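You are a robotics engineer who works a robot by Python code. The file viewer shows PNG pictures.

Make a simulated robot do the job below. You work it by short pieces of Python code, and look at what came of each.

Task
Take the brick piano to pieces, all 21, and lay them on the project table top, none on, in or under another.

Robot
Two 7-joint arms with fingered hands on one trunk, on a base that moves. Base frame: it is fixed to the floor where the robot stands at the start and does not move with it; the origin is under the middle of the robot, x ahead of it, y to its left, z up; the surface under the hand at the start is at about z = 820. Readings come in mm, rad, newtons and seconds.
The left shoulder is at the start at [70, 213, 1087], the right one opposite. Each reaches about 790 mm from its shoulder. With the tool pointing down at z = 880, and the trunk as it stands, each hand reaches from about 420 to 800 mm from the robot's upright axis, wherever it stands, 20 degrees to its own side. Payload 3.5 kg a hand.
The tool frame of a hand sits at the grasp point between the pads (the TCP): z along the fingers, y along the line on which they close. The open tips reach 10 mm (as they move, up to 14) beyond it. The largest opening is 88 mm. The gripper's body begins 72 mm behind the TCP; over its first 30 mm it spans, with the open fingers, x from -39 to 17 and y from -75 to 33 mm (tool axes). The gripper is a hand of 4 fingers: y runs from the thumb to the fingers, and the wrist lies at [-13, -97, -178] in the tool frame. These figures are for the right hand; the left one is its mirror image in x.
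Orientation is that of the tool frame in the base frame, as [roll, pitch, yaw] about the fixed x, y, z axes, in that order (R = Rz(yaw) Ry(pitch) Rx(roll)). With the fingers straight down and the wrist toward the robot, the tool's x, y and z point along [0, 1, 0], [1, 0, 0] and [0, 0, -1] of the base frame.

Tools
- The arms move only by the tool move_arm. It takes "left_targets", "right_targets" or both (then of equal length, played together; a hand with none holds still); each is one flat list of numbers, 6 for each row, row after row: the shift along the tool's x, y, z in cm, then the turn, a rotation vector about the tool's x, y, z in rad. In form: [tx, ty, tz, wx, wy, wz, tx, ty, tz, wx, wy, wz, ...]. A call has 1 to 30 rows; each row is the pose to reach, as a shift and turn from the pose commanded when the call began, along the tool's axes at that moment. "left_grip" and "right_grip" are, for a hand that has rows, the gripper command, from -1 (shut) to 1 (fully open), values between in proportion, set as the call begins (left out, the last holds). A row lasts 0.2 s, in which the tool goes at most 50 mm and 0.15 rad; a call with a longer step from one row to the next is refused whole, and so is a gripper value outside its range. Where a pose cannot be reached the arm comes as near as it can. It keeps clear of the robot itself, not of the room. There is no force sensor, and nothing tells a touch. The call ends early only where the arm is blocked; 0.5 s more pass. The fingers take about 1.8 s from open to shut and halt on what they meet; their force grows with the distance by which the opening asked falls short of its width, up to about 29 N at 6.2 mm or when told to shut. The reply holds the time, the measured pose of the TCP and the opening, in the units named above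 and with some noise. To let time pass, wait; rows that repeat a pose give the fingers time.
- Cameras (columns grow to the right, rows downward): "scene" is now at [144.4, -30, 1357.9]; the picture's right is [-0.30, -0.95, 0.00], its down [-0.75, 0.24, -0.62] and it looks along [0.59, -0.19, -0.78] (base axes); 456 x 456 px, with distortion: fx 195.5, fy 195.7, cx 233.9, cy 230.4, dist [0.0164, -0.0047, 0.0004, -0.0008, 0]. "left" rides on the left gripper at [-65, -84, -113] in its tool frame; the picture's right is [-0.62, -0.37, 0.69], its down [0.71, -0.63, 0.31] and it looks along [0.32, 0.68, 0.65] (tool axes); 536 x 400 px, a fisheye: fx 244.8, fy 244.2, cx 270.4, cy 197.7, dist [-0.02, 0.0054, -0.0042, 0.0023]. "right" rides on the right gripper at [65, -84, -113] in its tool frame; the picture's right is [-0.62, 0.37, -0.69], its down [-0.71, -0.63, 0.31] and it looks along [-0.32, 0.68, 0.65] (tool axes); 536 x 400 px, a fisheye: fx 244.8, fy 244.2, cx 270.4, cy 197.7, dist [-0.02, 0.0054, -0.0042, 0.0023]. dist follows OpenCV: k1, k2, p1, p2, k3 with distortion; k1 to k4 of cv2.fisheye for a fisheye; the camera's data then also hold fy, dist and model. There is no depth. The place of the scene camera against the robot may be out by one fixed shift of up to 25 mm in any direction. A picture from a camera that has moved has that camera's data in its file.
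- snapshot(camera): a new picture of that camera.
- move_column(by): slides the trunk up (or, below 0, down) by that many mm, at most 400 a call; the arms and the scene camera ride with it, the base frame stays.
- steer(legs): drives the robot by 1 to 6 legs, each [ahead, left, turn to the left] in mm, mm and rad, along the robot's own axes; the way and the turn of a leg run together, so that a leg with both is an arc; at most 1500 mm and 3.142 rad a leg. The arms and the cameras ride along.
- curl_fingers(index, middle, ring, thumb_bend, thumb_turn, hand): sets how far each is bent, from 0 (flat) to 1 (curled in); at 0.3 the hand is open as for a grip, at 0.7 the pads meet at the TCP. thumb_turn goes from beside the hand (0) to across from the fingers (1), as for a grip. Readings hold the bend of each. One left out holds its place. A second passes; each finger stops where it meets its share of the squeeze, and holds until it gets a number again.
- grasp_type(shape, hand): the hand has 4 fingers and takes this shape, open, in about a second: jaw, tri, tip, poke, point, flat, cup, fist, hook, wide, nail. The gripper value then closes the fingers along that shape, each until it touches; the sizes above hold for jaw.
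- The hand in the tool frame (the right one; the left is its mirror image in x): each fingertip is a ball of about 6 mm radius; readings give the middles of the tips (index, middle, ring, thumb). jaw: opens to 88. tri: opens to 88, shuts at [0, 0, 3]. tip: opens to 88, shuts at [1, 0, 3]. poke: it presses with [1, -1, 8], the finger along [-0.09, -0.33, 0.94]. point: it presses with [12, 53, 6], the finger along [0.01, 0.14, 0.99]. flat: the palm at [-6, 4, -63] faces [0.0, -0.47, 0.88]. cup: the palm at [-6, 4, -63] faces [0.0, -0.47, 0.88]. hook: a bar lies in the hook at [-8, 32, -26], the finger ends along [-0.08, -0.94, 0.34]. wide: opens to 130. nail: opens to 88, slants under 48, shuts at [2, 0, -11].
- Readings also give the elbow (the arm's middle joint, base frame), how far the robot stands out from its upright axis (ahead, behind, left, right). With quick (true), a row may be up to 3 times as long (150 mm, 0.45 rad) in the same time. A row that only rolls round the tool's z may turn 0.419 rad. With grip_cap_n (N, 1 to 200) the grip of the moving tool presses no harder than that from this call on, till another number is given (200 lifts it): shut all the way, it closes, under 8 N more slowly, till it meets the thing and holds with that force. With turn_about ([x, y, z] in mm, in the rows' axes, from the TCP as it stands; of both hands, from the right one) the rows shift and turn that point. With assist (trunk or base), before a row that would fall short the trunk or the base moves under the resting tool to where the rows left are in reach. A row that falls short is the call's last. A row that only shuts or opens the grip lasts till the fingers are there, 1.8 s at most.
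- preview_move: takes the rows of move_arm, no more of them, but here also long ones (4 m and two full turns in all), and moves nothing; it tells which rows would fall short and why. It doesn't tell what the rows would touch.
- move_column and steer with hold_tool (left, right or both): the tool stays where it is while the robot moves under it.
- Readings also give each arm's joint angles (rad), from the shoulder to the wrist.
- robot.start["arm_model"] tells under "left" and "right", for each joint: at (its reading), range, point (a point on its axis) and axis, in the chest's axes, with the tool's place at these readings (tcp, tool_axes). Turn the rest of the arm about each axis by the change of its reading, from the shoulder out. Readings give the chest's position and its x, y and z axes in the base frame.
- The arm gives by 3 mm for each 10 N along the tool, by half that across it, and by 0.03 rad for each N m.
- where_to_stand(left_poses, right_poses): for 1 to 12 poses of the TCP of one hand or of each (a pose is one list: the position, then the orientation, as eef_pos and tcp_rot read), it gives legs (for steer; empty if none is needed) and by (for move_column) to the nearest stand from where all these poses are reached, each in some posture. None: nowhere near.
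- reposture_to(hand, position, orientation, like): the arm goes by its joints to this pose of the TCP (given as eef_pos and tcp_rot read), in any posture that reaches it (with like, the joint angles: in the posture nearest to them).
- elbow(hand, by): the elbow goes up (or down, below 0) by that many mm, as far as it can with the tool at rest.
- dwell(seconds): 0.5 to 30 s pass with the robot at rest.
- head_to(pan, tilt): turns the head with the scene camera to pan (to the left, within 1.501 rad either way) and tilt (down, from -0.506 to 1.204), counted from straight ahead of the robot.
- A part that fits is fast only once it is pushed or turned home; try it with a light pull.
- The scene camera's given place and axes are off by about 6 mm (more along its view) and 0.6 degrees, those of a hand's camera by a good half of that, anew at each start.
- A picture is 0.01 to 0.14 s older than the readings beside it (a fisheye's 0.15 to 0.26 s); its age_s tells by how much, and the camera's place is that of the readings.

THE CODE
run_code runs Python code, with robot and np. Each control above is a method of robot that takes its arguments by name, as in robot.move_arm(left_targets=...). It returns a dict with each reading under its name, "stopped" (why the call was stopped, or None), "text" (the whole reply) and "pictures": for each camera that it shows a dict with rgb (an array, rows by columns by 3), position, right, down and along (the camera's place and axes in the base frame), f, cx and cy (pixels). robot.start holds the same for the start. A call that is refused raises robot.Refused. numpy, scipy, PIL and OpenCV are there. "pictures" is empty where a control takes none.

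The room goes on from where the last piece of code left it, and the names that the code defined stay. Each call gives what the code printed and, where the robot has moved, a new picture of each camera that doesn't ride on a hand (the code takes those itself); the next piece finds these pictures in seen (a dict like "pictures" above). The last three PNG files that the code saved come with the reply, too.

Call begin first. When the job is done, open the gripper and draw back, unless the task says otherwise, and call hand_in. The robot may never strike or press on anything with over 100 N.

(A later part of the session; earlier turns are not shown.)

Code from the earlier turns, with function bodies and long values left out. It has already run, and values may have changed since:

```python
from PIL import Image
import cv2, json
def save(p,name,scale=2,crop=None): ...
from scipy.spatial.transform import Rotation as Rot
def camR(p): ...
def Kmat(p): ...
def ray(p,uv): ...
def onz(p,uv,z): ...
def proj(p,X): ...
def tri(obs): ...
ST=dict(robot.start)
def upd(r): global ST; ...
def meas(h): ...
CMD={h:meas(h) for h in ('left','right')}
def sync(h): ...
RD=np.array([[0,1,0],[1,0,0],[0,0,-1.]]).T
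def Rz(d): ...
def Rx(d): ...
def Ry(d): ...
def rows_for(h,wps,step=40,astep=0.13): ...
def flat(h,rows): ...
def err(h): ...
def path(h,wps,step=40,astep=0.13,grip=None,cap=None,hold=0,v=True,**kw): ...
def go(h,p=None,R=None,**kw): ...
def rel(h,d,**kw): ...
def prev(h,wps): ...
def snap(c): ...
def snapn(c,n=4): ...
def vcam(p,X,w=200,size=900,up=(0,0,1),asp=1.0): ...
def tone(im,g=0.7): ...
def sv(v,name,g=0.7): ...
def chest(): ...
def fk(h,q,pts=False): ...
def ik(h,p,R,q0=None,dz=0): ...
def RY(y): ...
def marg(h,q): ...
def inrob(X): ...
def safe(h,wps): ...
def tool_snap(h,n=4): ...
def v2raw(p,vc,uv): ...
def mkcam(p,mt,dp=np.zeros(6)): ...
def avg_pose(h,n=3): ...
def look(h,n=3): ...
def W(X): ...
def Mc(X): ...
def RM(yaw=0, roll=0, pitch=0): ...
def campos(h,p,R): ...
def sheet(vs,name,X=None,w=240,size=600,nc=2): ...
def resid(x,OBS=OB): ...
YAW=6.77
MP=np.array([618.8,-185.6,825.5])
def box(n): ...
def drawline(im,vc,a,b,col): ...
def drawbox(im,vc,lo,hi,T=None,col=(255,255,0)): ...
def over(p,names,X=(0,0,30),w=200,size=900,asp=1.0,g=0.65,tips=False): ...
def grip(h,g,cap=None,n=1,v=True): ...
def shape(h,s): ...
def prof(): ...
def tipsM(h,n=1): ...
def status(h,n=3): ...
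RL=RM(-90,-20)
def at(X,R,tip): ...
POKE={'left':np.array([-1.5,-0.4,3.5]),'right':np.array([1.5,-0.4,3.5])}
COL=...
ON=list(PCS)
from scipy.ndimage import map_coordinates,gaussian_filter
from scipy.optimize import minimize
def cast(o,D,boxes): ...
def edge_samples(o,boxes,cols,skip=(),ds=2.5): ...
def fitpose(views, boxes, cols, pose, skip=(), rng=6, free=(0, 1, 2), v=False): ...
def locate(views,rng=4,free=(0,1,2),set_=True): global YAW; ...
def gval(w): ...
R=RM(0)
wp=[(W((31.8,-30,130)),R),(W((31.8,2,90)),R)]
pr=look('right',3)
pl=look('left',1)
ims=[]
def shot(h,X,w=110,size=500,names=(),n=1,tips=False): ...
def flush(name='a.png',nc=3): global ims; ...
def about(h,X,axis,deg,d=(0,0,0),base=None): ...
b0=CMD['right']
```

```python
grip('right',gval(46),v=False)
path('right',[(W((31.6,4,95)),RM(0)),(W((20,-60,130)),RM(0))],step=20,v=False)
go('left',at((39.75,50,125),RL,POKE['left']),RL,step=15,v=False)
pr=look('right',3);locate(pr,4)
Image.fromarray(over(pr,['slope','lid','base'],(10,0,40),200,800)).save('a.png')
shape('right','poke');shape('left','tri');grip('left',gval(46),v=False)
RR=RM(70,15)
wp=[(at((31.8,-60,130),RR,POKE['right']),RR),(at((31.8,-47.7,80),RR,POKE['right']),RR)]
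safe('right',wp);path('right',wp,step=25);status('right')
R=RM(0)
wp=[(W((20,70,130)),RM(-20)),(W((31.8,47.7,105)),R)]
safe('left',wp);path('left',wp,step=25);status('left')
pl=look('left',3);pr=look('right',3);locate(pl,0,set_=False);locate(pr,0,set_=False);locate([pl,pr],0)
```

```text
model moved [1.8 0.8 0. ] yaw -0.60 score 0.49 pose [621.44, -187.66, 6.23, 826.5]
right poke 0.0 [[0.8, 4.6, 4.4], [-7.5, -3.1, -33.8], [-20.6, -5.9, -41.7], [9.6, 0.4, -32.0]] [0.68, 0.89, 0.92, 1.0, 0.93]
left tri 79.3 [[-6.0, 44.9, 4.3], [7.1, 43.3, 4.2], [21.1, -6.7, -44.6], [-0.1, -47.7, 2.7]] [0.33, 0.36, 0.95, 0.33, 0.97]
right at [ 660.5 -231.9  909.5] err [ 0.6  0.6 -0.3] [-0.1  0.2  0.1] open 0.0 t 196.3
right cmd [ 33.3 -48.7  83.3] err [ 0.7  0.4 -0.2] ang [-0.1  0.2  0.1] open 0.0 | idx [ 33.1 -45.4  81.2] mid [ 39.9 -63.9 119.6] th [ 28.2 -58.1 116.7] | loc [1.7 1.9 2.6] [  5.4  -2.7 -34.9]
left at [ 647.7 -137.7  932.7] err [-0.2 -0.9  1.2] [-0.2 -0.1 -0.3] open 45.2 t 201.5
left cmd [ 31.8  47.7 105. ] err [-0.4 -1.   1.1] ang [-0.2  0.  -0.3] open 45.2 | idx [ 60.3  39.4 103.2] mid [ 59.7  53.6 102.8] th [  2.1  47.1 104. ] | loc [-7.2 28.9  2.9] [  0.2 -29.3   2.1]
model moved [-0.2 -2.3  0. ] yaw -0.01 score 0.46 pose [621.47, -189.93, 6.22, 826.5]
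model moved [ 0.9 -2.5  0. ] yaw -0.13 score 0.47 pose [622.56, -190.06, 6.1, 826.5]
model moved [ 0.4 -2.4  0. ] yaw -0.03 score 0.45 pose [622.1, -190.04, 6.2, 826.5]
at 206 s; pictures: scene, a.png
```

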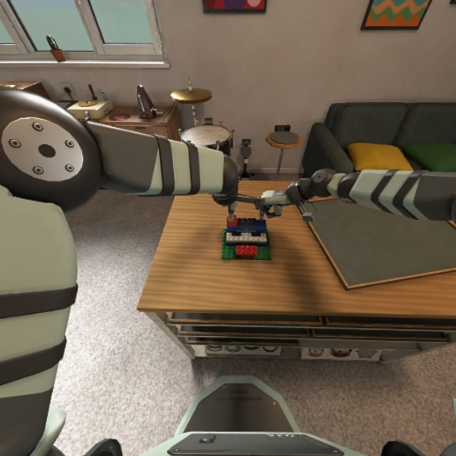

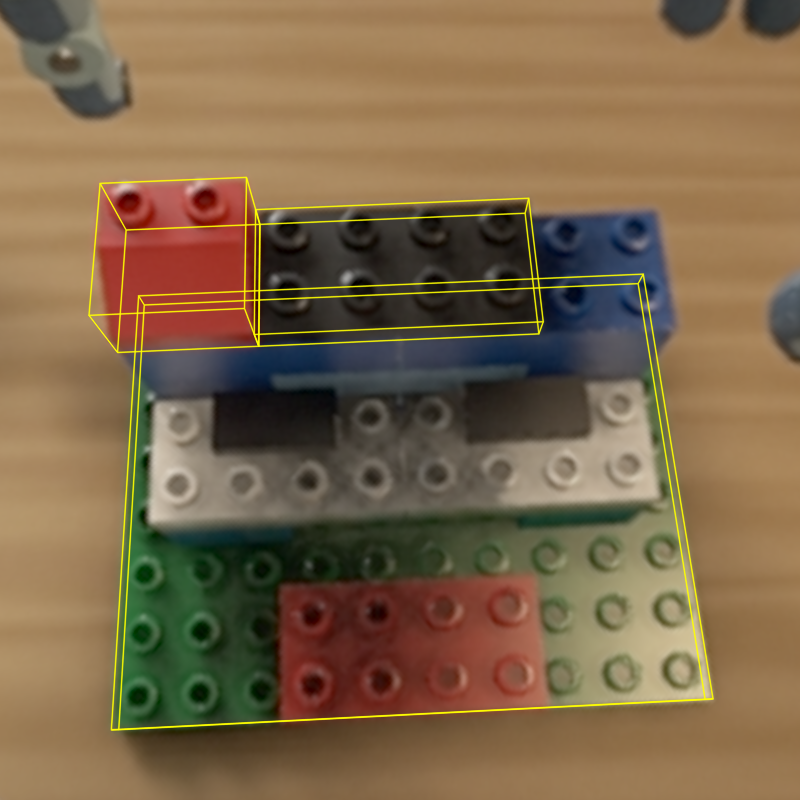

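```python
POKE['right']=np.array([1.7,1.9,2.6])
go('right',at((31.3,-47.7,74),RR,POKE['right']),RR,step=5,v=False)
go('right',at((31.3,-47.7,63.5),RR,POKE['right']),RR,step=4,v=False);status('right')
go('left',W((32.2,48.5,70.7)),RM(0,0,-3),step=10,v=False);status('left')
grip('left',-1,n=2);status('left')
b0=CMD['left']
for a in (-4,-8,-12):
    go('left',*about('left',(16,48,63.6),(0,1,0),a,base=b0),astep=0.03,v=False);print(a);status('left',2);status('right',2);shot('left',(30,40,65));shot('right',(30,30,55),130)
flush(nc=2)
```

```text
right cmd [ 32.2 -50.7  65.4] err [0.5 1.  6.3] ang [ 0.3 -0.2  0.2] open 0.0 | idx [ 30.4 -48.5  69.7] mid [ 38.3 -65.3 108.2] th [ 26.6 -59.5 105.2] | loc [ 2.4 -0.2  2.2] [  5.4  -2.7 -34.9]
left cmd [32.2 48.5 70.7] err [-0.2  0.1  1.5] ang [-0.2  0.2 -0.2] open 45.2 | idx [61.  41.3 70.8] mid [60.4 55.5 70.4] th [ 2.8 48.8 68.7] | loc [-7.2 28.9  2.9] [  0.2 -29.3   2.1]
left grip -1 open 23.3 tips [[-8.0, 18.8, 3.2], [7.8, 18.0, 3.2], [21.4, -5.4, -49.0], [-0.4, -18.7, 2.5]] bend [0.58, 0.59, 0.97, 0.57, 1.0] None
left cmd [32.2 48.5 70.7] err [-0.4  0.3  1.4] ang [-0.1  0.3 -0.1] open 21.9 | idx [50.4 40.9 69.8] mid [51.1 55.2 69.7] th [13.2 48.4 68.7] | loc [-7.8 18.5  3.2] [ -0.4 -18.7   2.5]
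-4
left cmd [31.7 48.5 71.8] err [-0.4 -0.8  0.6] ang [0.2 0.1 0.2] open 21.6 | idx [50.1 39.8 70.5] mid [50.5 54.6 71.5] th [13.  47.3 67.7] | loc [-8.  18.5  4.1] [ -0.4 -18.7   2.5]
right cmd [ 32.2 -50.7  65.4] err [ 0.9 -0.5  7.5] ang [ 0.2 -0.2  0.2] open 0.0 | idx [ 31.6 -49.6  70.3] mid [ 38.7 -66.8 109.3] th [ 27.1 -61.  106.3] | loc [1.7 0.3 2.9] [  5.4  -2.7 -34.9]
-8
left cmd [31.1 48.5 72.9] err [-0.1  1.4  0.9] ang [-0.3  0.2  0.1] open 21.6 | idx [49.2 41.5 75.1] mid [50.2 56.7 74.2] th [12.7 48.7 68.3] | loc [-8.4 18.1  2.2] [ -1.1 -19.    2. ]
right cmd [ 32.2 -50.7  65.4] err [ 1.  -0.6  7.7] ang [ 0.2 -0.2  0.3] open 0.0 | idx [ 31.1 -49.   71. ] mid [ 38.9 -66.9 109.6] th [ 27.2 -61.1 106.6] | loc [2.6 0.8 2.6] [  5.4  -2.7 -34.9]
-12
left cmd [30.4 48.5 73.9] err [-0.6  0.6  0.9] ang [-0.   0.1  0.1] open 21.6 | idx [48.5 41.8 76.9] mid [47.8 55.  76.7] th [12.5 47.1 68. ] | loc [-7.2 18.6  2.8] [ -1.9 -18.5   2.2]
right cmd [ 32.2 -50.7  65.4] err [1.5 0.9 6.9] ang [ 0.3 -0.3  0.2] open 0.0 | idx [ 30.4 -50.2  70.6] mid [ 39.2 -65.4 108.8] th [ 27.6 -59.6 105.8] | loc [ 2.9 -2.   1.5] [  5.4  -2.7 -34.9]
at 228 s; pictures: scene, a.png
```

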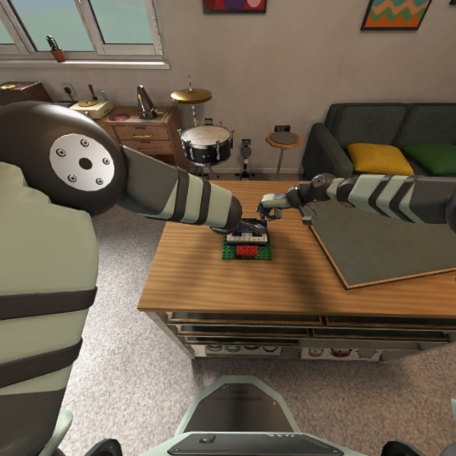

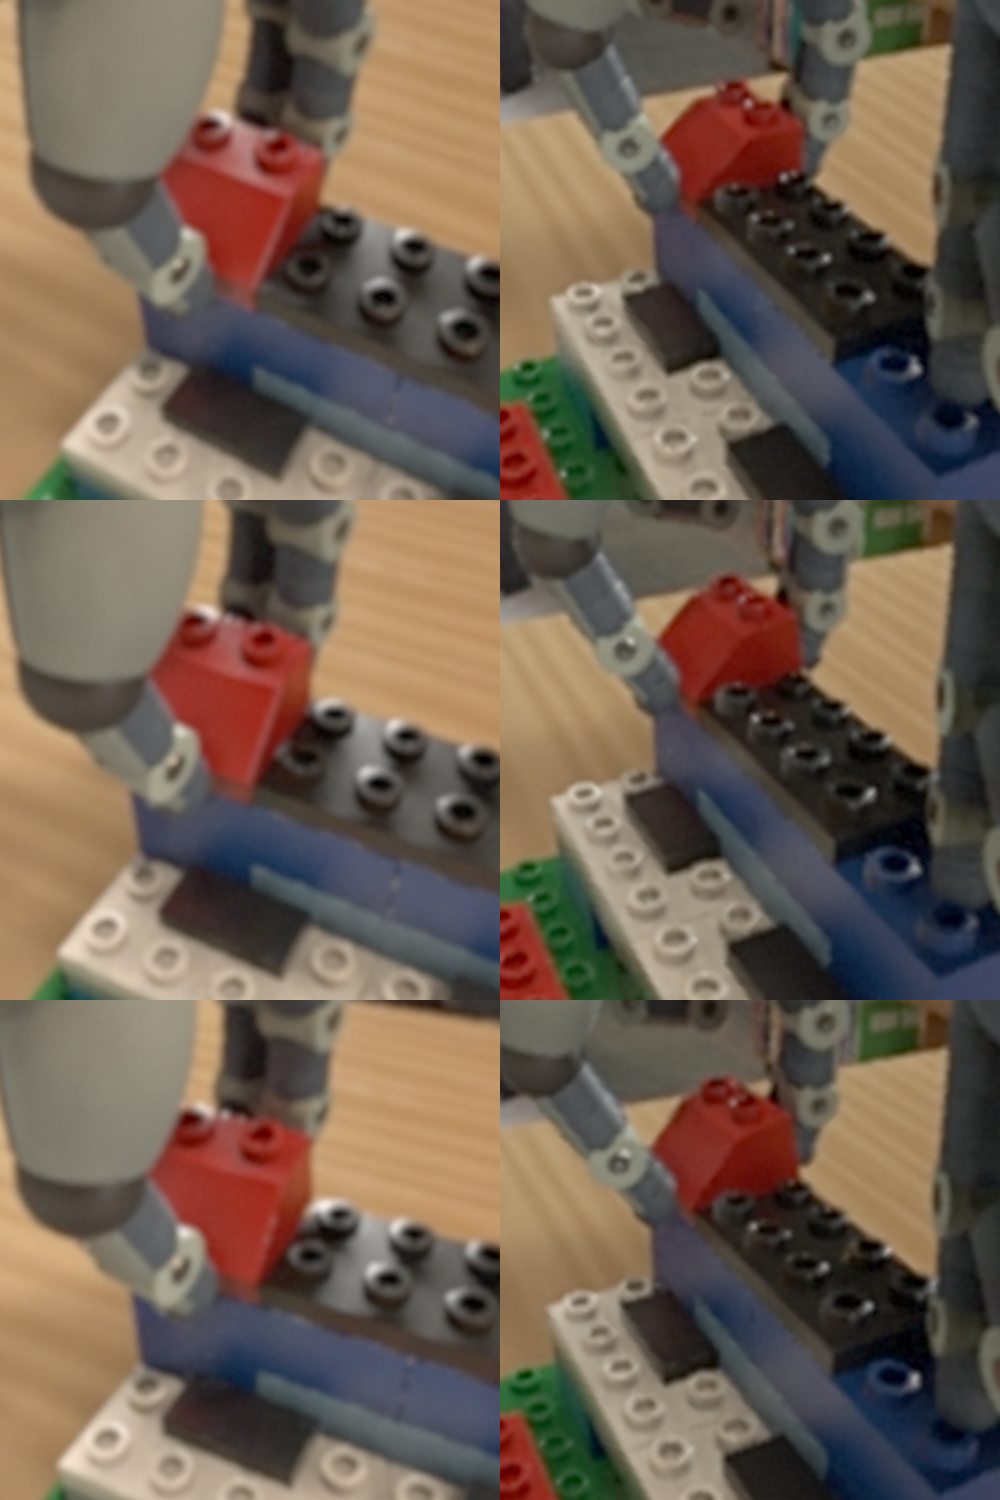

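```python
rel('left',(0,0,8),step=2,v=False);status('left',1);shot('right',(30,40,70),130)
rel('left',(0,0,25),step=8,v=False);status('left',1);shot('right',(30,40,85),130);shot('left',(30,48,100),110)
flush()
T0=MP.copy();T0[2]=820.1;TY=6.2
def TW(X): return np.array(X,float)@Rz(TY).T+T0
def Tc(X): return (np.array(X,float)-T0)@Rz(TY)
S=seen['scene']
print('table',Tc(onz(S,[(138,309),(400,316),(181,180),(400,181)],820)))
print('tray',Tc(onz(S,[(297,204),(345,290)],830)))
for h,sg in (('left',1),('right',-1)):
    print(h,[(x_,y_,round(ik(h,TW((x_,sg*y_,10)),RM(0))[1])) for x_,y_ in [(200,130),(200,45),(135,45),(-165,140),(-110,140),(-140,45),(-120,45)]])
```

```text
left cmd [30.4 48.5 81.9] err [-1.6 -2.1 -2.5] ang [-0.2  0.4 -0.1] open 21.3 | idx [46.6 39.5 81.2] mid [46.8 52.3 81.2] th [ 9.4 44.4 71.8] | loc [-6.9 17.7  2.8] [ -2.  -20.7   2.5]
left cmd [ 30.4  48.5 106.9] err [-0.7  0.2  1. ] ang [-0.2  0.1  0.2] open 20.8 | idx [ 46.7  39.4 109.7] mid [ 49.1  54.3 110.2] th [ 12.2  50.3 101.4] | loc [-9.4 16.9  2.7] [  1.7 -18.5   1.8]
table [[-225.8  277.    -0.1]
 [-234.8 -420.9   -0.1]
 [ 370.7  274.4   -0.1]
 [ 372.8 -748.2   -0.1]]
tray [[ 195.6 -234.2    9.9]
 [-169.7 -296.6    9.9]]
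left [(200, 130, 16), (200, 45, 32), (135, 45, 0), (-165, 140, 0), (-110, 140, 0), (-140, 45, 0), (-120, 45, 0)]
right [(200, 130, 9), (200, 45, 21), (135, 45, 0), (-165, 140, 0), (-110, 140, 0), (-140, 45, 0), (-120, 45, 0)]
at 234 s; pictures: scene, a.png
```

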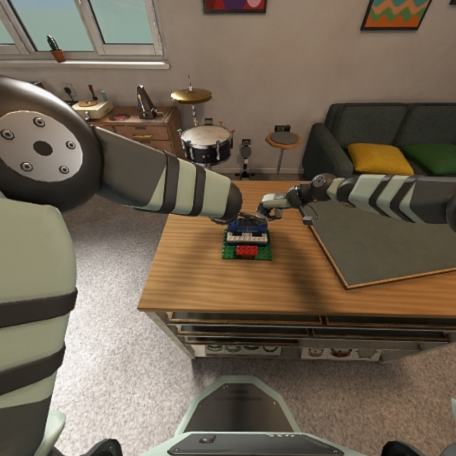

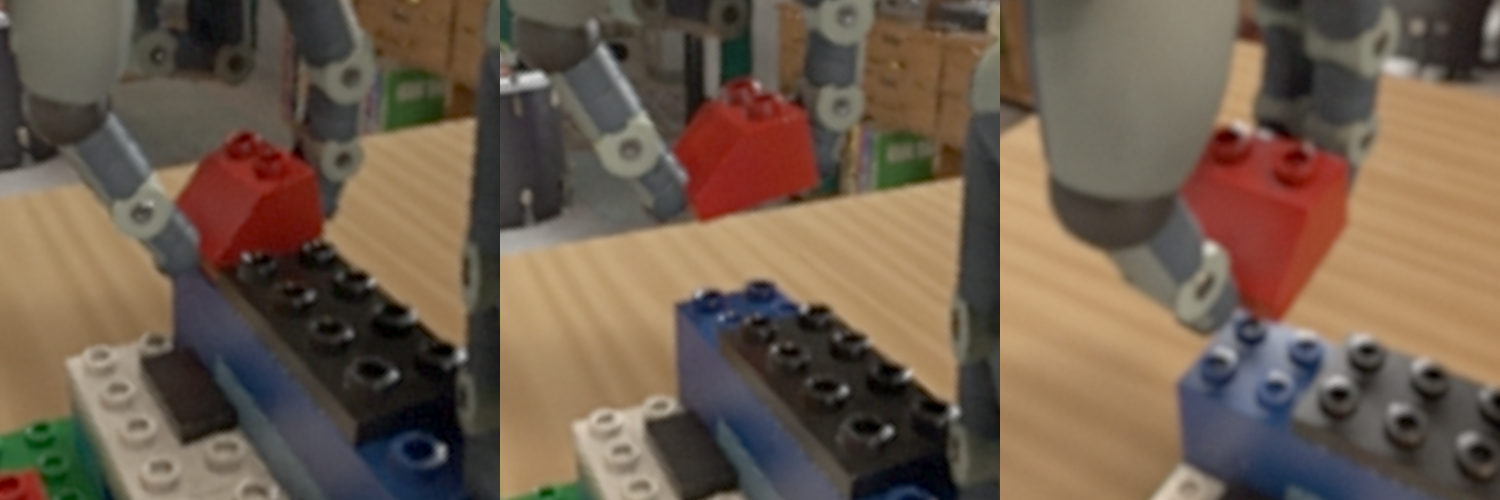

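```python
ON.remove('slope');PLACED={}
def RT(yaw=0,roll=0,pitch=0): return Rz(TY)@Rx(roll)@Ry(pitch)@Rz(yaw)@RD
def place(h,name,xy,zt,R,wopen,zup=120,see=True):
    p0=CMD[h][0].copy();p0[2]=max(p0[2],T0[2]+zup)
    wp=[(p0,CMD[h][1]),(TW((*xy,zup)),R),(TW((*xy,zt+15)),R)]
    safe(h,wp+[(TW((*xy,zt)),R)]);path(h,wp,step=30,astep=0.1,v=False)
    e=avg_pose(h,2)[0]-CMD[h][0]
    go(h,TW((*xy,zt))-[0,0,e[2]],R,step=5,v=False);status(h,1)
    if see: shot(h,Mc(TW((*xy,10))),110)
    grip(h,gval(wopen),n=2,v=False)
    rel(h,(0,0,30),step=10,v=False)
    if see: shot(h,Mc(TW((*xy,10))),130)
    go(h,TW((*xy,zup)),R,v=False);PLACED[name]=xy
place('left','slope',(140,215),9.5,RT(0,0,-3),44)
go('left',W((20,80,125)),RM(-10),v=False)
pl=look('left',3);pr=look('right',3);locate(pl,6,set_=False);locate([pl,pr],6);status('right')
ims.append(over(pl,['lid','base'],(10,0,40),200,500));flush()
```

```text
left cmd [140. 215.   2.] err [0.  1.9 1.5] ang [-0.2 -0.2 -0. ] open 21.1 | idx [158.2 208.2   1.8] mid [158.2 222.6   1.1] th [119.7 216.2  -0.1] | loc [-8.7 18.   2.7] [ -0.7 -20.5   2.4]
model moved [-1.3 -2.   0. ] yaw -1.37 score 0.47 pose [621.06, -192.16, 4.83, 826.5]
model moved [-1.3 -1.7  0. ] yaw -1.35 score 0.46 pose [620.95, -191.84, 4.85, 826.5]
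right cmd [ 34.7 -48.2  65.4] err [1.2 0.8 5. ] ang [ 0.2 -0.2  0.2] open 0.0 | idx [ 30.7 -52.9  70.1] mid [ 41.8 -62.9 106.9] th [ 30.5 -56.8 104.2] | loc [ 3.2 -6.7 -1.2] [  5.2  -1.9 -35.1]
at 251 s; pictures: scene, a.png
```

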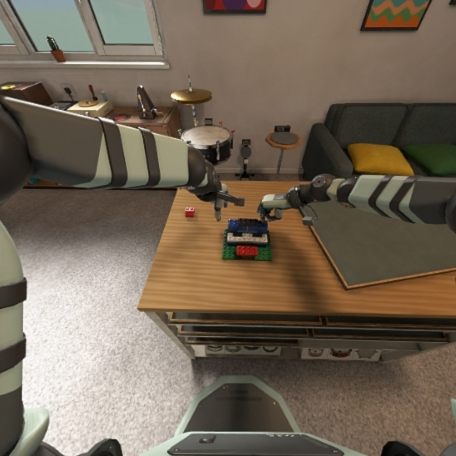

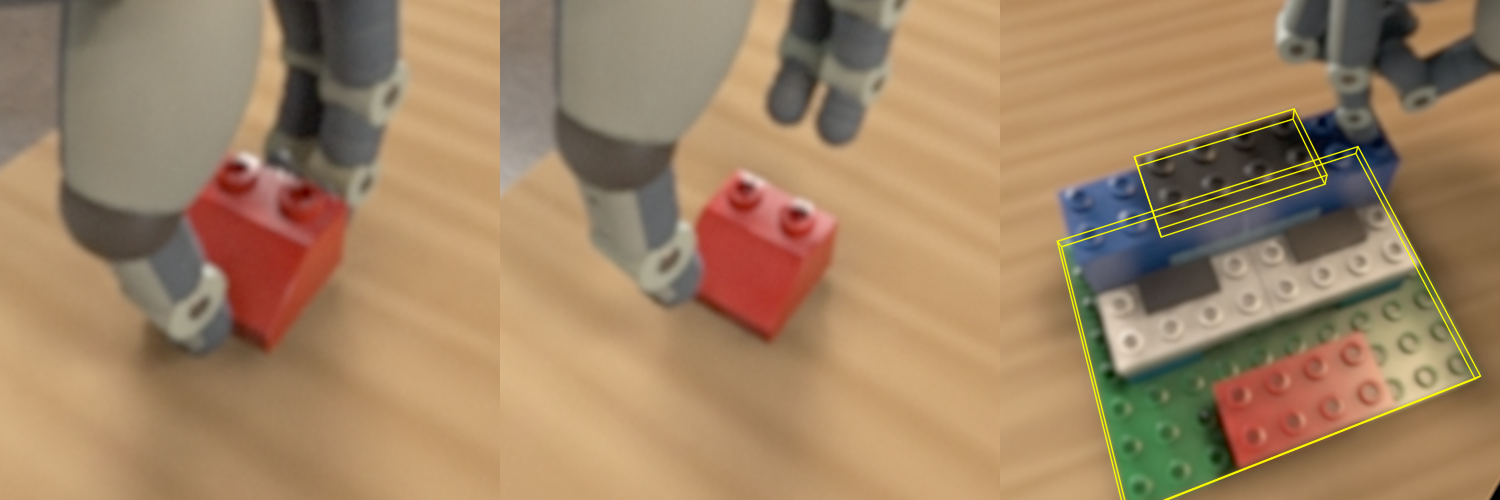

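```python
rel('right',(0,0,25),step=10,v=False)
shape('right','poke');RR=RM(75,18)
go('right',at((31.3,-47.7,80),RR,POKE['right']),RR,v=False);E,T,L=status('right',3)
POKE['right']=L[0]
go('left',W((31.8,12,95)),RM(0),v=False);grip('left',gval(46),v=False)
pl=look('left',3);pr=look('right',3);locate([pl,pr],2)
go('right',at(np.array((31.8,-47.7,74))-E,RR,POKE['right']),RR,step=5,v=False)
go('right',at(np.array((31.8,-47.7,64.5))-E,RR,POKE['right']),RR,step=4,v=False);status('right')
go('left',W((32.2,12,74)),RM(0,0,2),step=10,v=False);E,T,L=status('left',4)
go('left',W(np.array((31.8,12,68.8))-E),RM(0,0,2),step=10,v=False);status('left',3)
shot('left',(30,10,65));shot('right',(30,10,55),130);flush(nc=2)
```

```text
right poke 0.0 [[2.4, -1.0, 1.7], [-7.2, -3.3, -39.3], [-21.4, -5.8, -47.0], [5.2, -1.9, -35.1]] [0.71, 0.93, 0.95, 1.0, 1.0]
right cmd [ 32.5 -50.7  81.8] err [0.5 0.1 1.5] ang [-0.1 -0.1 -0.4] open 0.0 | idx [ 30.4 -50.3  81.6] mid [ 38.9 -67.5 119.1] th [ 27.3 -61.8 116.5] | loc [ 2.4 -1.   1.7] [  5.2  -1.9 -35.1]
model moved [-0.5  0.3  0. ] yaw -0.19 score 0.42 pose [620.42, -191.58, 4.66, 826.5]
right cmd [ 33.8 -48.   64.7] err [0.9 0.  5.6] ang [ 0.4 -0.2  0.3] open 0.0 | idx [ 32.1 -48.4  68.5] mid [ 40.8 -65.1 106. ] th [ 29.3 -60.  103.1] | loc [ 2.3 -1.6  1.5] [  4.9  -2.4 -34.9]
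left cmd [32.2 12.  74. ] err [-0.5  0.7  3. ] ang [ 0.2 -0.2  0. ] open 46.2 | idx [60.6  5.4 73.6] mid [60.6 20.2 73.1] th [ 1.2 12.2 75.1] | loc [-7.3 29.   2.5] [ -0.4 -30.4   2.9]
left cmd [32.3 11.3 65.8] err [-0.4  0.4  2.3] ang [ 0.2 -0.2  0. ] open 46.0 | idx [60.8  4.5 64.7] mid [60.8 19.3 64.2] th [ 1.4 11.3 66.2] | loc [-7.3 29.   2.5] [ -0.4 -30.4   2.9]
at 270 s; pictures: scene, a.png
```

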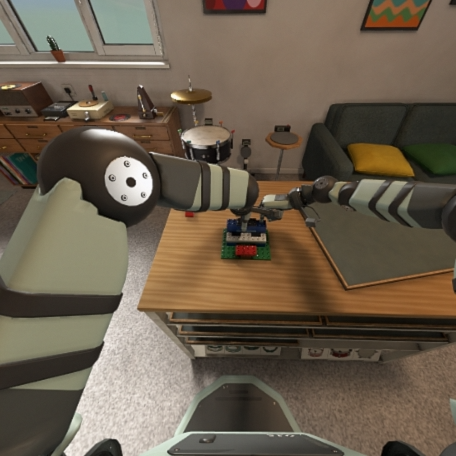

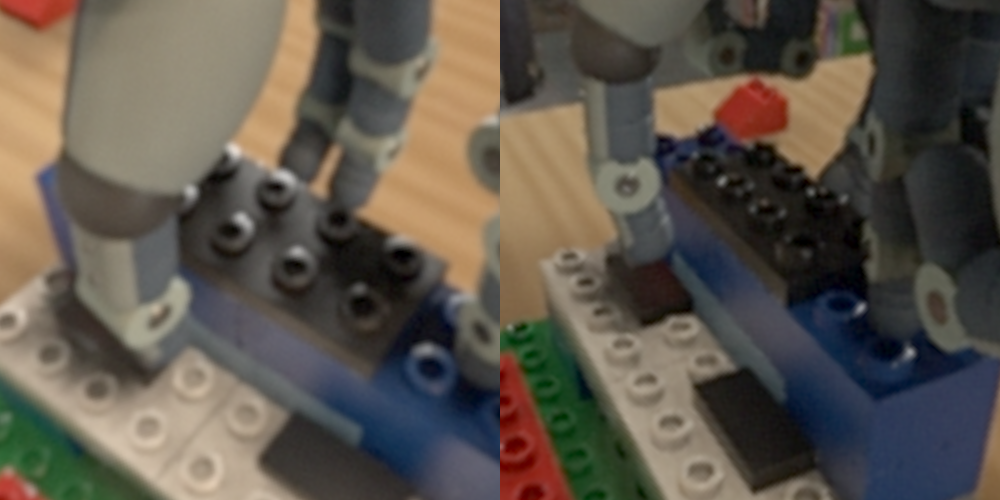

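```python
def resync(h,n=4): CMD[h]=avg_pose(h,n)
rel('left',(0,0,0.9),v=False);resync('left')
grip('left',-1,n=1)
b0=CMD['left']
path('left',[about('left',(16,12,63.6),(0,1,0),-11,base=b0)],astep=0.07,v=False)
status('left',1);status('right',1);shot('left',(30,10,65));shot('right',(30,10,55),130);flush(nc=2)
```

```text
left grip -1 open 23.5 tips [[-6.5, 19.3, 2.8], [7.4, 20.4, 3.3], [21.3, -6.3, -50.5], [-0.1, -18.6, 2.8]] bend [0.57, 0.58, 0.98, 0.6, 1.0] None
left cmd [30.8 11.8 72.1] err [ 0.5 -0.1 -2.2] ang [-0.2  0.5 -0. ] open 22.3 | idx [53.2  4.3 69.1] mid [52.2 18.9 70.7] th [16.5 11.8 65.6] | loc [-7.4 21.5  4.1] [  0.1 -15.3   2. ]
right cmd [ 33.8 -48.   64.7] err [0.4 2.4 6.3] ang [ 0.5 -0.4  0.3] open 0.0 | idx [ 32.2 -44.2  69. ] mid [ 40.2 -62.8 106.7] th [ 28.9 -57.5 103.3] | loc [2.1 0.2 2.3] [  4.7  -2.3 -34.4]
at 278 s; pictures: scene, a.png
```

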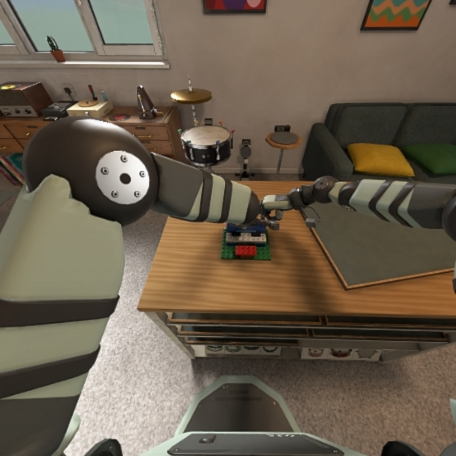

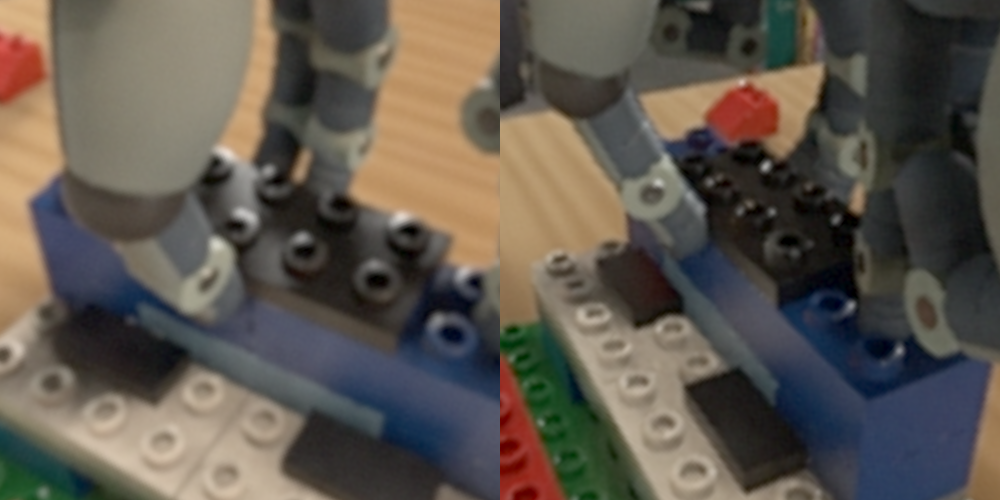

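```python
def fit6(views,boxes,cols,t0,R0,c=None,skip=(),steps=((1.2,2.0,2.5),(0.6,1.4,1.2),(0,1.0,0.5))):
    c=np.mean([(a+b)/2 for a,b in boxes],0) if c is None else np.array(c,float)
    t,R=np.array(t0,float),R0.copy()
    ims0=[np.sqrt(np.clip(np.asarray(p['rgb'],np.float32),0,255)/255) for p in views]
    def app(z):
        Rn=R@Rot.from_rotvec(np.radians(z[3:])).as_matrix();return t+R@(c+z[:3])-Rn@c,Rn
    for sg,dl,st in steps:
        ib=[gaussian_filter(i,(sg,sg,0)) for i in ims0] if sg else ims0;data=[]
        for p in views:
            o=(p['position']-t)@R;Pp,N,w=edge_samples(o,boxes,cols,skip,2.0);px=np.linalg.norm(Pp-o,axis=1)/p['f'];data.append((p,np.vstack([Pp+N*(dl*px)[:,None],Pp-N*(dl*px)[:,None]]),w))
        def f(z):
            tt,RR_=app(z);S=Wt=0
            for (p,Q,w),im in zip(data,ib):
                a=proj(p,Q@RR_.T+tt);cc=np.stack([map_coordinates(im[...,i],[a[:,1],a[:,0]],order=1,mode='nearest') for i in range(3)],1)
                n=len(w);d=np.linalg.norm(cc[:n]-cc[n:],axis=1);ok=(cc[:n].sum(1)>0.12)&(cc[n:].sum(1)>0.12);S+=(w*ok*np.tanh(d/0.35)).sum();Wt+=w.sum()
            return -S/Wt
        r=minimize(f,np.zeros(6),method='Nelder-Mead',options=dict(initial_simplex=np.vstack([np.zeros(6),np.eye(6)*st]),xatol=0.05,fatol=1e-4))
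        t,R=app(r.x)
    return t,R,-r.fun
def model6(views):
    t,R,sc=fit6(views,[box(n) for n in ON],[COL[n] for n in ON],MP,Rz(YAW))
    print('shift',Mc(t),'rot',np.degrees(Rot.from_matrix(Rz(YAW).T@R).as_rotvec()),'score %.2f'%sc);return t,R
pl=look('left',1);pr=look('right',1)
t,R=model6([pl,pr])
for p in (pl,pr):
    vc=vcam(p,W((10,0,40)),190,750);im=np.ascontiguousarray(tone(vc['rgb'],0.6))
    for n in ('base','lid','whiteL','w2R'): drawbox(im,vc,*box(n),T=lambda X:X@R.T+t)
    ims.append(im)
flush(nc=2)
p,Rt=meas('left');print((np.array(ST['left_fingertips'])@Rt.T+p-t)@R)
```

```text
shift [2.3 2.7 0.9] rot [-0.2 -0.4  0.7] score 0.38
[[ 51.5   0.9  67.8]
 [ 50.7  15.5  69.5]
 [ 17.5  30.5 122.8]
 [ 14.9   8.8  64.5]]
at 279 s; pictures: scene, a.png
```

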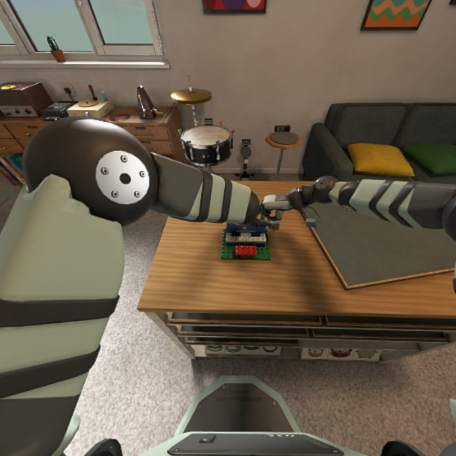

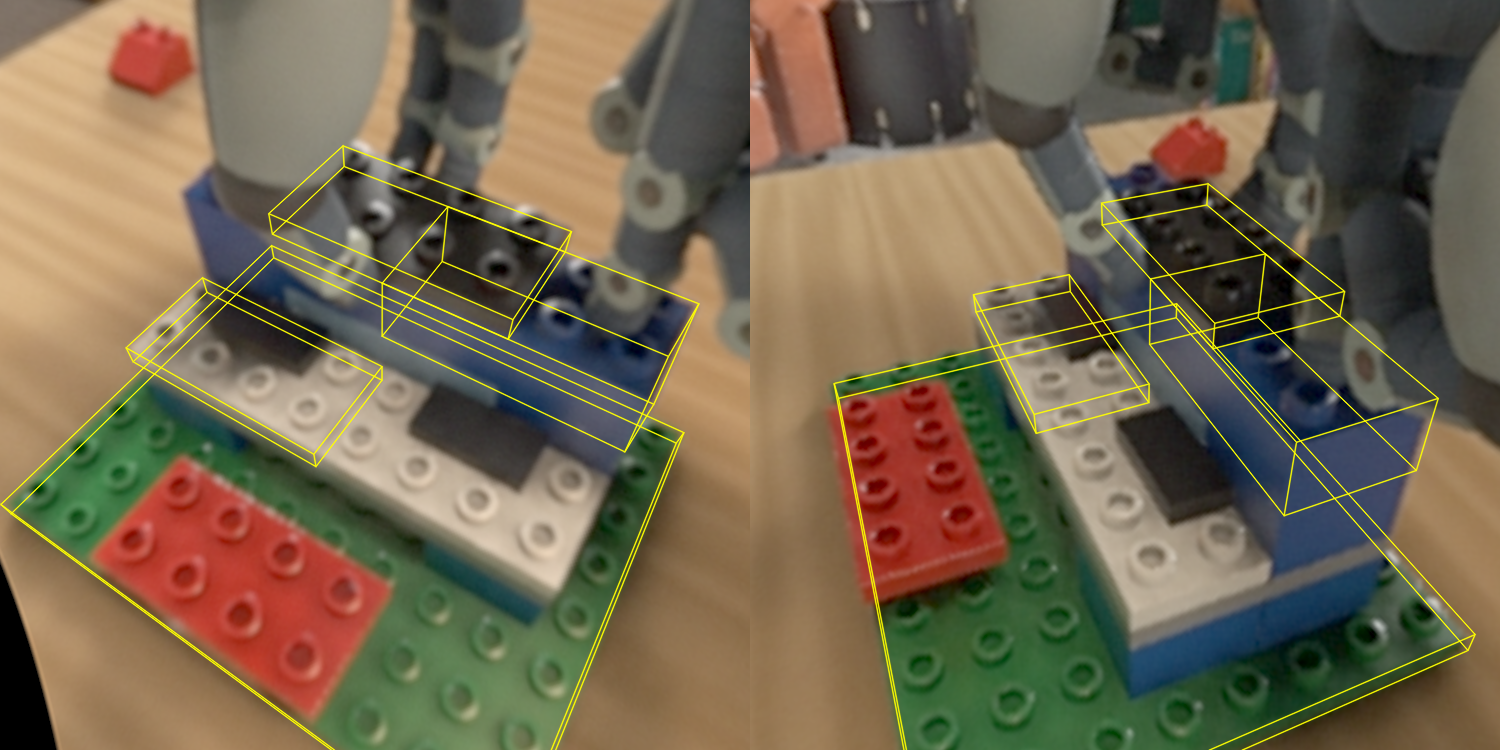

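```python
grip('left',gval(46),v=False)
go('left',W((31.8,30,95)),RM(0),step=15,v=False);resync('left',3)
rel('right',(0,0,25),step=10,v=False)
pl=look('left',2);pr=look('right',2);locate([pl,pr],4)
go('left',W((31.8,35,62)),RM(0),step=10,v=False);resync('left',3)
grip('left',-1,n=1);status('left',2)
for k in range(4):
    rel('left',(0,0,-2.5),v=False);status('left',2)
status('left',4)
grip('left',gval(46),v=False)
go('left',W((31.8,35,95)),RM(0),step=15,v=False)
```

```text
model moved [1.8 3.2 0. ] yaw 1.14 score 0.43 pose [621.97, -188.21, 5.8, 826.5]
left grip -1 open 22.2 tips [[-5.4, 17.7, 2.6], [6.4, 18.0, 3.1], [21.9, -6.3, -50.0], [-0.1, -19.6, 2.1]] bend [0.59, 0.59, 0.98, 0.57, 1.0] None
left cmd [31.2 33.4 62.4] err [0.1 0.2 0. ] ang [ 0.  -0.   0.1] open 22.1 | idx [48.9 28.2 59.7] mid [49.2 40.  59.2] th [11.2 32.2 61.1] | loc [-5.4 17.7  2.6] [ -1.4 -20.    1.4]
left cmd [31.2 33.4 59.9] err [ 0.3 -0.2  2.2] ang [-0.  -0.1 -0.1] open 22.3 | idx [49.2 27.8 59.4] mid [49.5 39.6 58.9] th [11.5 31.8 60.8] | loc [-5.4 17.7  2.6] [ -1.4 -20.    1.4]
left cmd [31.2 33.4 57.4] err [1.  1.2 4.2] ang [-0.1 -0.3  0.1] open 22.3 | idx [50.5 26.7 58.6] mid [50.2 41.  58.5] th [12.2 33.2 60.3] | loc [-7.9 18.3  3.1] [ -1.4 -20.    1.4]
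left cmd [31.2 33.4 54.9] err [1.3 1.4 6.8] ang [-0.1 -0.5  0.1] open 22.4 | idx [49.7 27.4 58.8] mid [50.5 41.2 58.6] th [12.5 33.4 60.3] | loc [-7.4 17.2  3. ] [ -1.4 -20.    1.4]
left cmd [31.2 33.4 52.4] err [ 1.8 -0.3  9.4] ang [-0.2 -0.5  0.1] open 22.4 | idx [50.1 25.1 59. ] mid [49.7 39.6 59.1] th [13.  31.8 60.3] | loc [-8.  17.1  2.8] [ -1.4 -20.    1.4]
left cmd [31.2 33.4 52.4] err [1.9 0.  9.3] ang [-0.2 -0.6  0.1] open 22.1 | idx [50.1 24.8 59.2] mid [50.6 39.9 58.4] th [13.1 32.  60.2] | loc [-8.6 17.   2.6] [ -1.4 -20.    1.4]
at 303 s; pictures: scene
```

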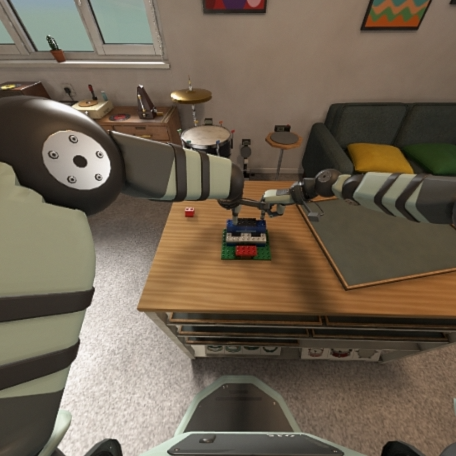

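```python
shape('right','tri');grip('right',-1)
RR=RM(80,12)
go('right',W((31.8,-52,90)),RR,v=False);resync('right',3);E,T,L=status('right',2)
c=L[[0,1,3]].mean(0);print('centre',c)
go('right',at((31.8,-50,78),RR,c),RR,step=5,v=False)
for z in (72,68,64,62):
    go('right',at((31.8,-50,z),RR,c),RR,step=4,v=False);status('right',2)
wp=[(W((31.8,-14,92)),RM(0))]
print(prev('left',wp+[(W((31.8,-16,69)),RM(0))]))
pl=look('left',2);pr=look('right',2);locate([pl,pr],2)
ims.append(over(pl,[],(30,-30,65),130,600));ims.append(over(pr,[],(30,-30,65),130,600));flush(nc=2)
```

```text
right tri 80.9 [[5.4, 44.2, 4.0], [-7.1, 45.3, 4.2], [-21.4, -5.8, -47.0], [0.1, -47.0, 2.1]] [0.33, 0.35, 0.95, 0.33, 0.98]
right grip -1 open 10.4 tips [[6.9, 34.6, 4.1], [-8.3, 2.7, 2.8], [-20.8, -6.0, -46.7], [0.8, -4.0, 2.2]] bend [0.43, 0.71, 0.95, 0.73, 1.0] None
right cmd [ 32.9 -52.1  90.1] err [ 0.  -0.1  0. ] ang [-0. -0.  0.] open 0.2 | idx [ 26.5 -52.3  88.9] mid [ 39.5 -63.2  91.9] th [ 35.2 -37.4  99.2] | loc [ 6.2 -1.5  1.1] [ 0.6 16.5 -5.8]
centre [-0.5  2.  -2.9]
right cmd [ 31.  -51.2  68.7] err [0.5 2.8 5.2] ang [ 0.2 -0.2  0. ] open 0.2 | idx [ 25.5 -51.4  74.1] mid [ 37.9 -61.4  76.1] th [ 34.7 -31.6  85.8] | loc [ 5.4 -3.9 -0.9] [ 0.1 19.2 -8.1]
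right cmd [ 31.  -51.2  64.7] err [0.6 2.3 8.5] ang [ 0.3 -0.5  0.1] open 0.2 | idx [ 26.3 -53.5  74.9] mid [ 38.4 -62.4  75.3] th [ 33.6 -31.4  85.3] | loc [ 4.5 -5.  -2.7] [ 1.3 19.8 -8.1]
right cmd [ 31.  -51.2  60.7] err [ 0.4  2.8 12.2] ang [ 0.4 -0.7  0.3] open 0.2 | idx [ 26.1 -52.8  75. ] mid [ 38.3 -61.9  75. ] th [ 33.6 -31.9  84.7] | loc [ 4.6 -4.7 -3.1] [ 0.9 18.8 -8. ]
right cmd [ 31.  -51.2  58.7] err [ 0.1  3.8 12.5] ang [ 0.4 -0.7  0.2] open 0.2 | idx [ 24.9 -53.3  72.7] mid [ 38.  -60.9  73.3] th [ 33.3 -30.8  83.1] | loc [ 5.2 -6.4 -2.8] [ 0.9 18.8 -8. ]
every row is in reach
left fingertips at the last pose, as now bent (base frame): [[685.0, -205.0, 892.0], [684.0, -190.0, 893.0], [647.0, -180.0, 943.0], [626.0, -203.0, 894.0]]
model moved [-0.5 -1.7  0. ] yaw 0.25 score 0.43 pose [621.69, -189.92, 6.04, 826.5]
at 323 s; pictures: scene, a.png
```

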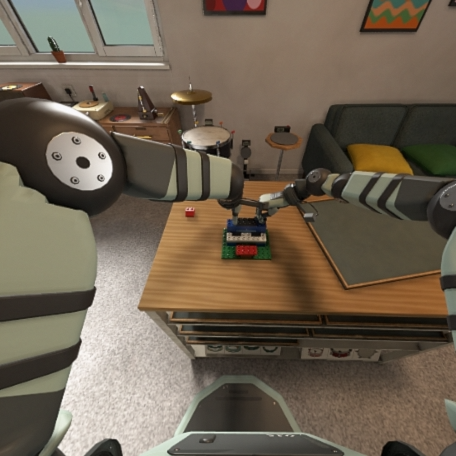

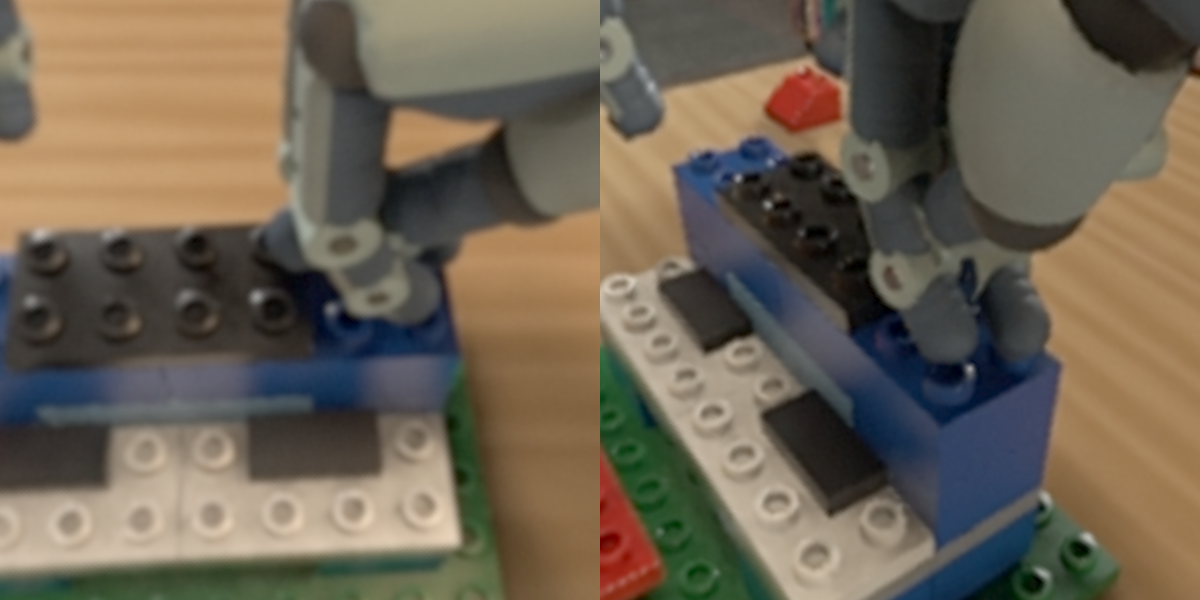

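```python
rel('right',(0,0,35),step=8,v=False)
grip('right',0,v=False);shape('right','poke');upd(robot.dwell(seconds=1))
r=upd(robot.curl_fingers(hand='right',index=0.68,middle=0.68));upd(robot.dwell(seconds=1))
RR=RM(85,18)
go('right',W((31.8,-52,95)),RR,v=False);resync('right',3);E,T,L=status('right',2);print(ST['right_bend'],ST['right_fingertips'])
pl=look('left',2);pr=look('right',2);locate([pl,pr],2)
ims.append(over(pl,[],(30,-40,75),130,600));ims.append(over(pr,[],(30,-40,75),130,600,tips=True));flush(nc=2)
```

```text
right poke 0.2 [[2.1, 2.5, 2.7], [-8.0, -2.6, -37.6], [-21.2, -6.5, -43.2], [9.0, 1.2, -32.8]] [0.7, 0.91, 0.93, 1.0, 0.94]
right cmd [ 31.5 -51.6  93.8] err [-0. -0.  0.] ang [ 0. -0.  0.] open 24.5 | idx [ 26.9 -42.4  93.3] mid [ 40.7 -44.3  93.9] th [ 26.2 -63.9 126. ] | loc [5.3 8.1 3.3] [  5.1  -2.2 -34.4]
[0.68, 0.68, 0.95, 1.0, 1.0] [[5.3, 8.1, 3.3], [-8.6, 7.8, 2.2], [-20.3, -5.6, -46.0], [5.1, -2.2, -34.4]]
model moved [0.1 1.2 0. ] yaw -0.09 score 0.46 pose [621.63, -188.69, 5.96, 826.5]
at 336 s; pictures: scene, a.png
```

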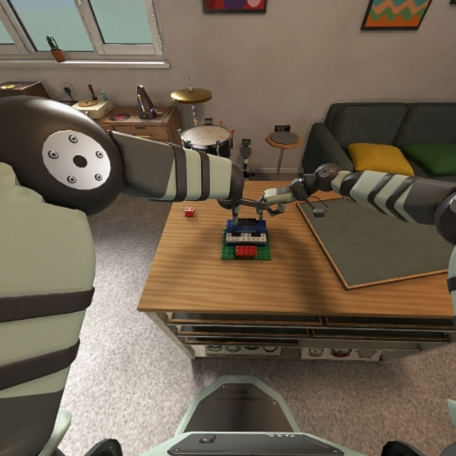

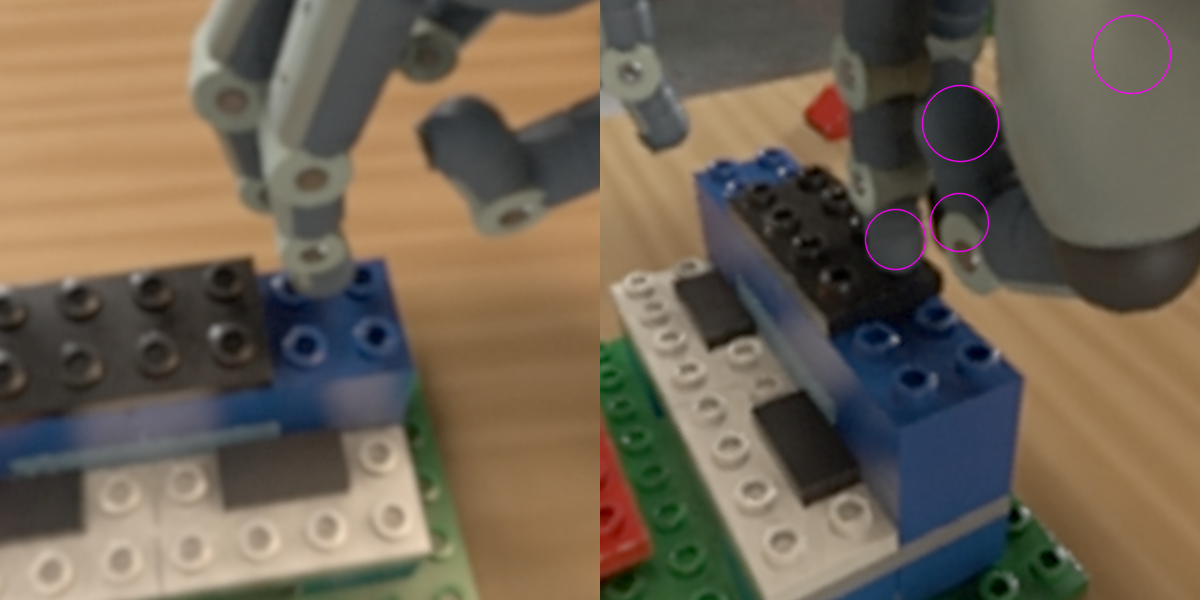

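```python
P2={'right':L[[0,1]].mean(0)};P2['left']=P2['right']*[-1,1,1]
RR=RM(90,18)
go('right',at((31.8,-48.2,78),RR,P2['right']),RR,step=5,v=False)
go('right',at((31.8,-48.2,63),RR,P2['right']),RR,step=4,v=False);status('right',2)
wp=[(W((31.8,-14,90)),RM(0)),(W((31.8,-16,76)),RM(0))];safe('left',wp);path('left',wp,step=15,v=False);resync('left')
pl=look('left',2);pr=look('right',2);locate([pl,pr],0)
go('left',W((31.8,-16,69)),RM(0),step=5,v=False);status('left',2)
grip('left',-1);status('left',2);status('right',2)
shot('left',(30,-16,68),90,750,tips=True);pr=shot('right',(30,-16,68),90,750)
vc=vcam(pr,W((30,-16,68)),90,750);p,Rt=meas('left')
for tp in ST['left_fingertips']:
    P=p+Rt@tp;q=proj(vc,P)[0];cv2.circle(ims[-1],tuple(q.astype(int)),int(6*vc['f']/np.dot(P-vc['position'],vc['along'])),(255,0,255),1,cv2.LINE_AA)
flush(nc=2)
```

```text
right cmd [ 30.2 -56.6  63.2] err [ 0.1 -1.7  7.7] ang [ 0.4 -0.7  0.3] open 24.6 | idx [ 25.4 -49.1  69.9] mid [ 39.4 -49.1  70.9] th [ 24.8 -71.3 102.8] | loc [4.8 8.4 3.8] [  5.1  -2.2 -34.4]
model moved [-0.3  0.1  0. ] yaw -0.68 score 0.35 pose [621.36, -188.64, 5.28, 826.5]
left cmd [ 31.8 -16.   69. ] err [ 0.5 -0.7 -0.9] ang [ 0.2 -0.2  0.1] open 45.5 | idx [ 62.3 -24.2  64.1] mid [61.  -9.4 65.4] th [  2.3 -16.4  65.7] | loc [-7.6 29.9  4.1] [  0.3 -30.1   2.3]
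left grip -1 open 17.1 tips [[-4.3, 13.1, 3.4], [3.7, 12.8, 3.2], [20.4, -5.5, -50.3], [-0.2, -25.2, 2.5]] bend [0.64, 0.64, 0.98, 0.55, 1.0] None
left cmd [ 31.8 -16.   69. ] err [-0.3 -2.7 -1. ] ang [ 0.1 -0.   0. ] open 17.4 | idx [ 44.9 -21.7  64.8] mid [ 45.5 -13.1  65.2] th [  6.7 -17.8  65.3] | loc [-3.  13.3  3.2] [  0.9 -24.9   2.6]
right cmd [ 31.1 -56.3  63.2] err [0.7 1.4 7.4] ang [ 0.4 -0.7  0.4] open 24.0 | idx [ 26.2 -47.   70.4] mid [ 40.7 -46.4  70.6] th [ 26.5 -68.  102.5] | loc [5.4 7.7 2.7] [  5.1  -2.2 -34.4]
at 353 s; pictures: scene, a.png
```

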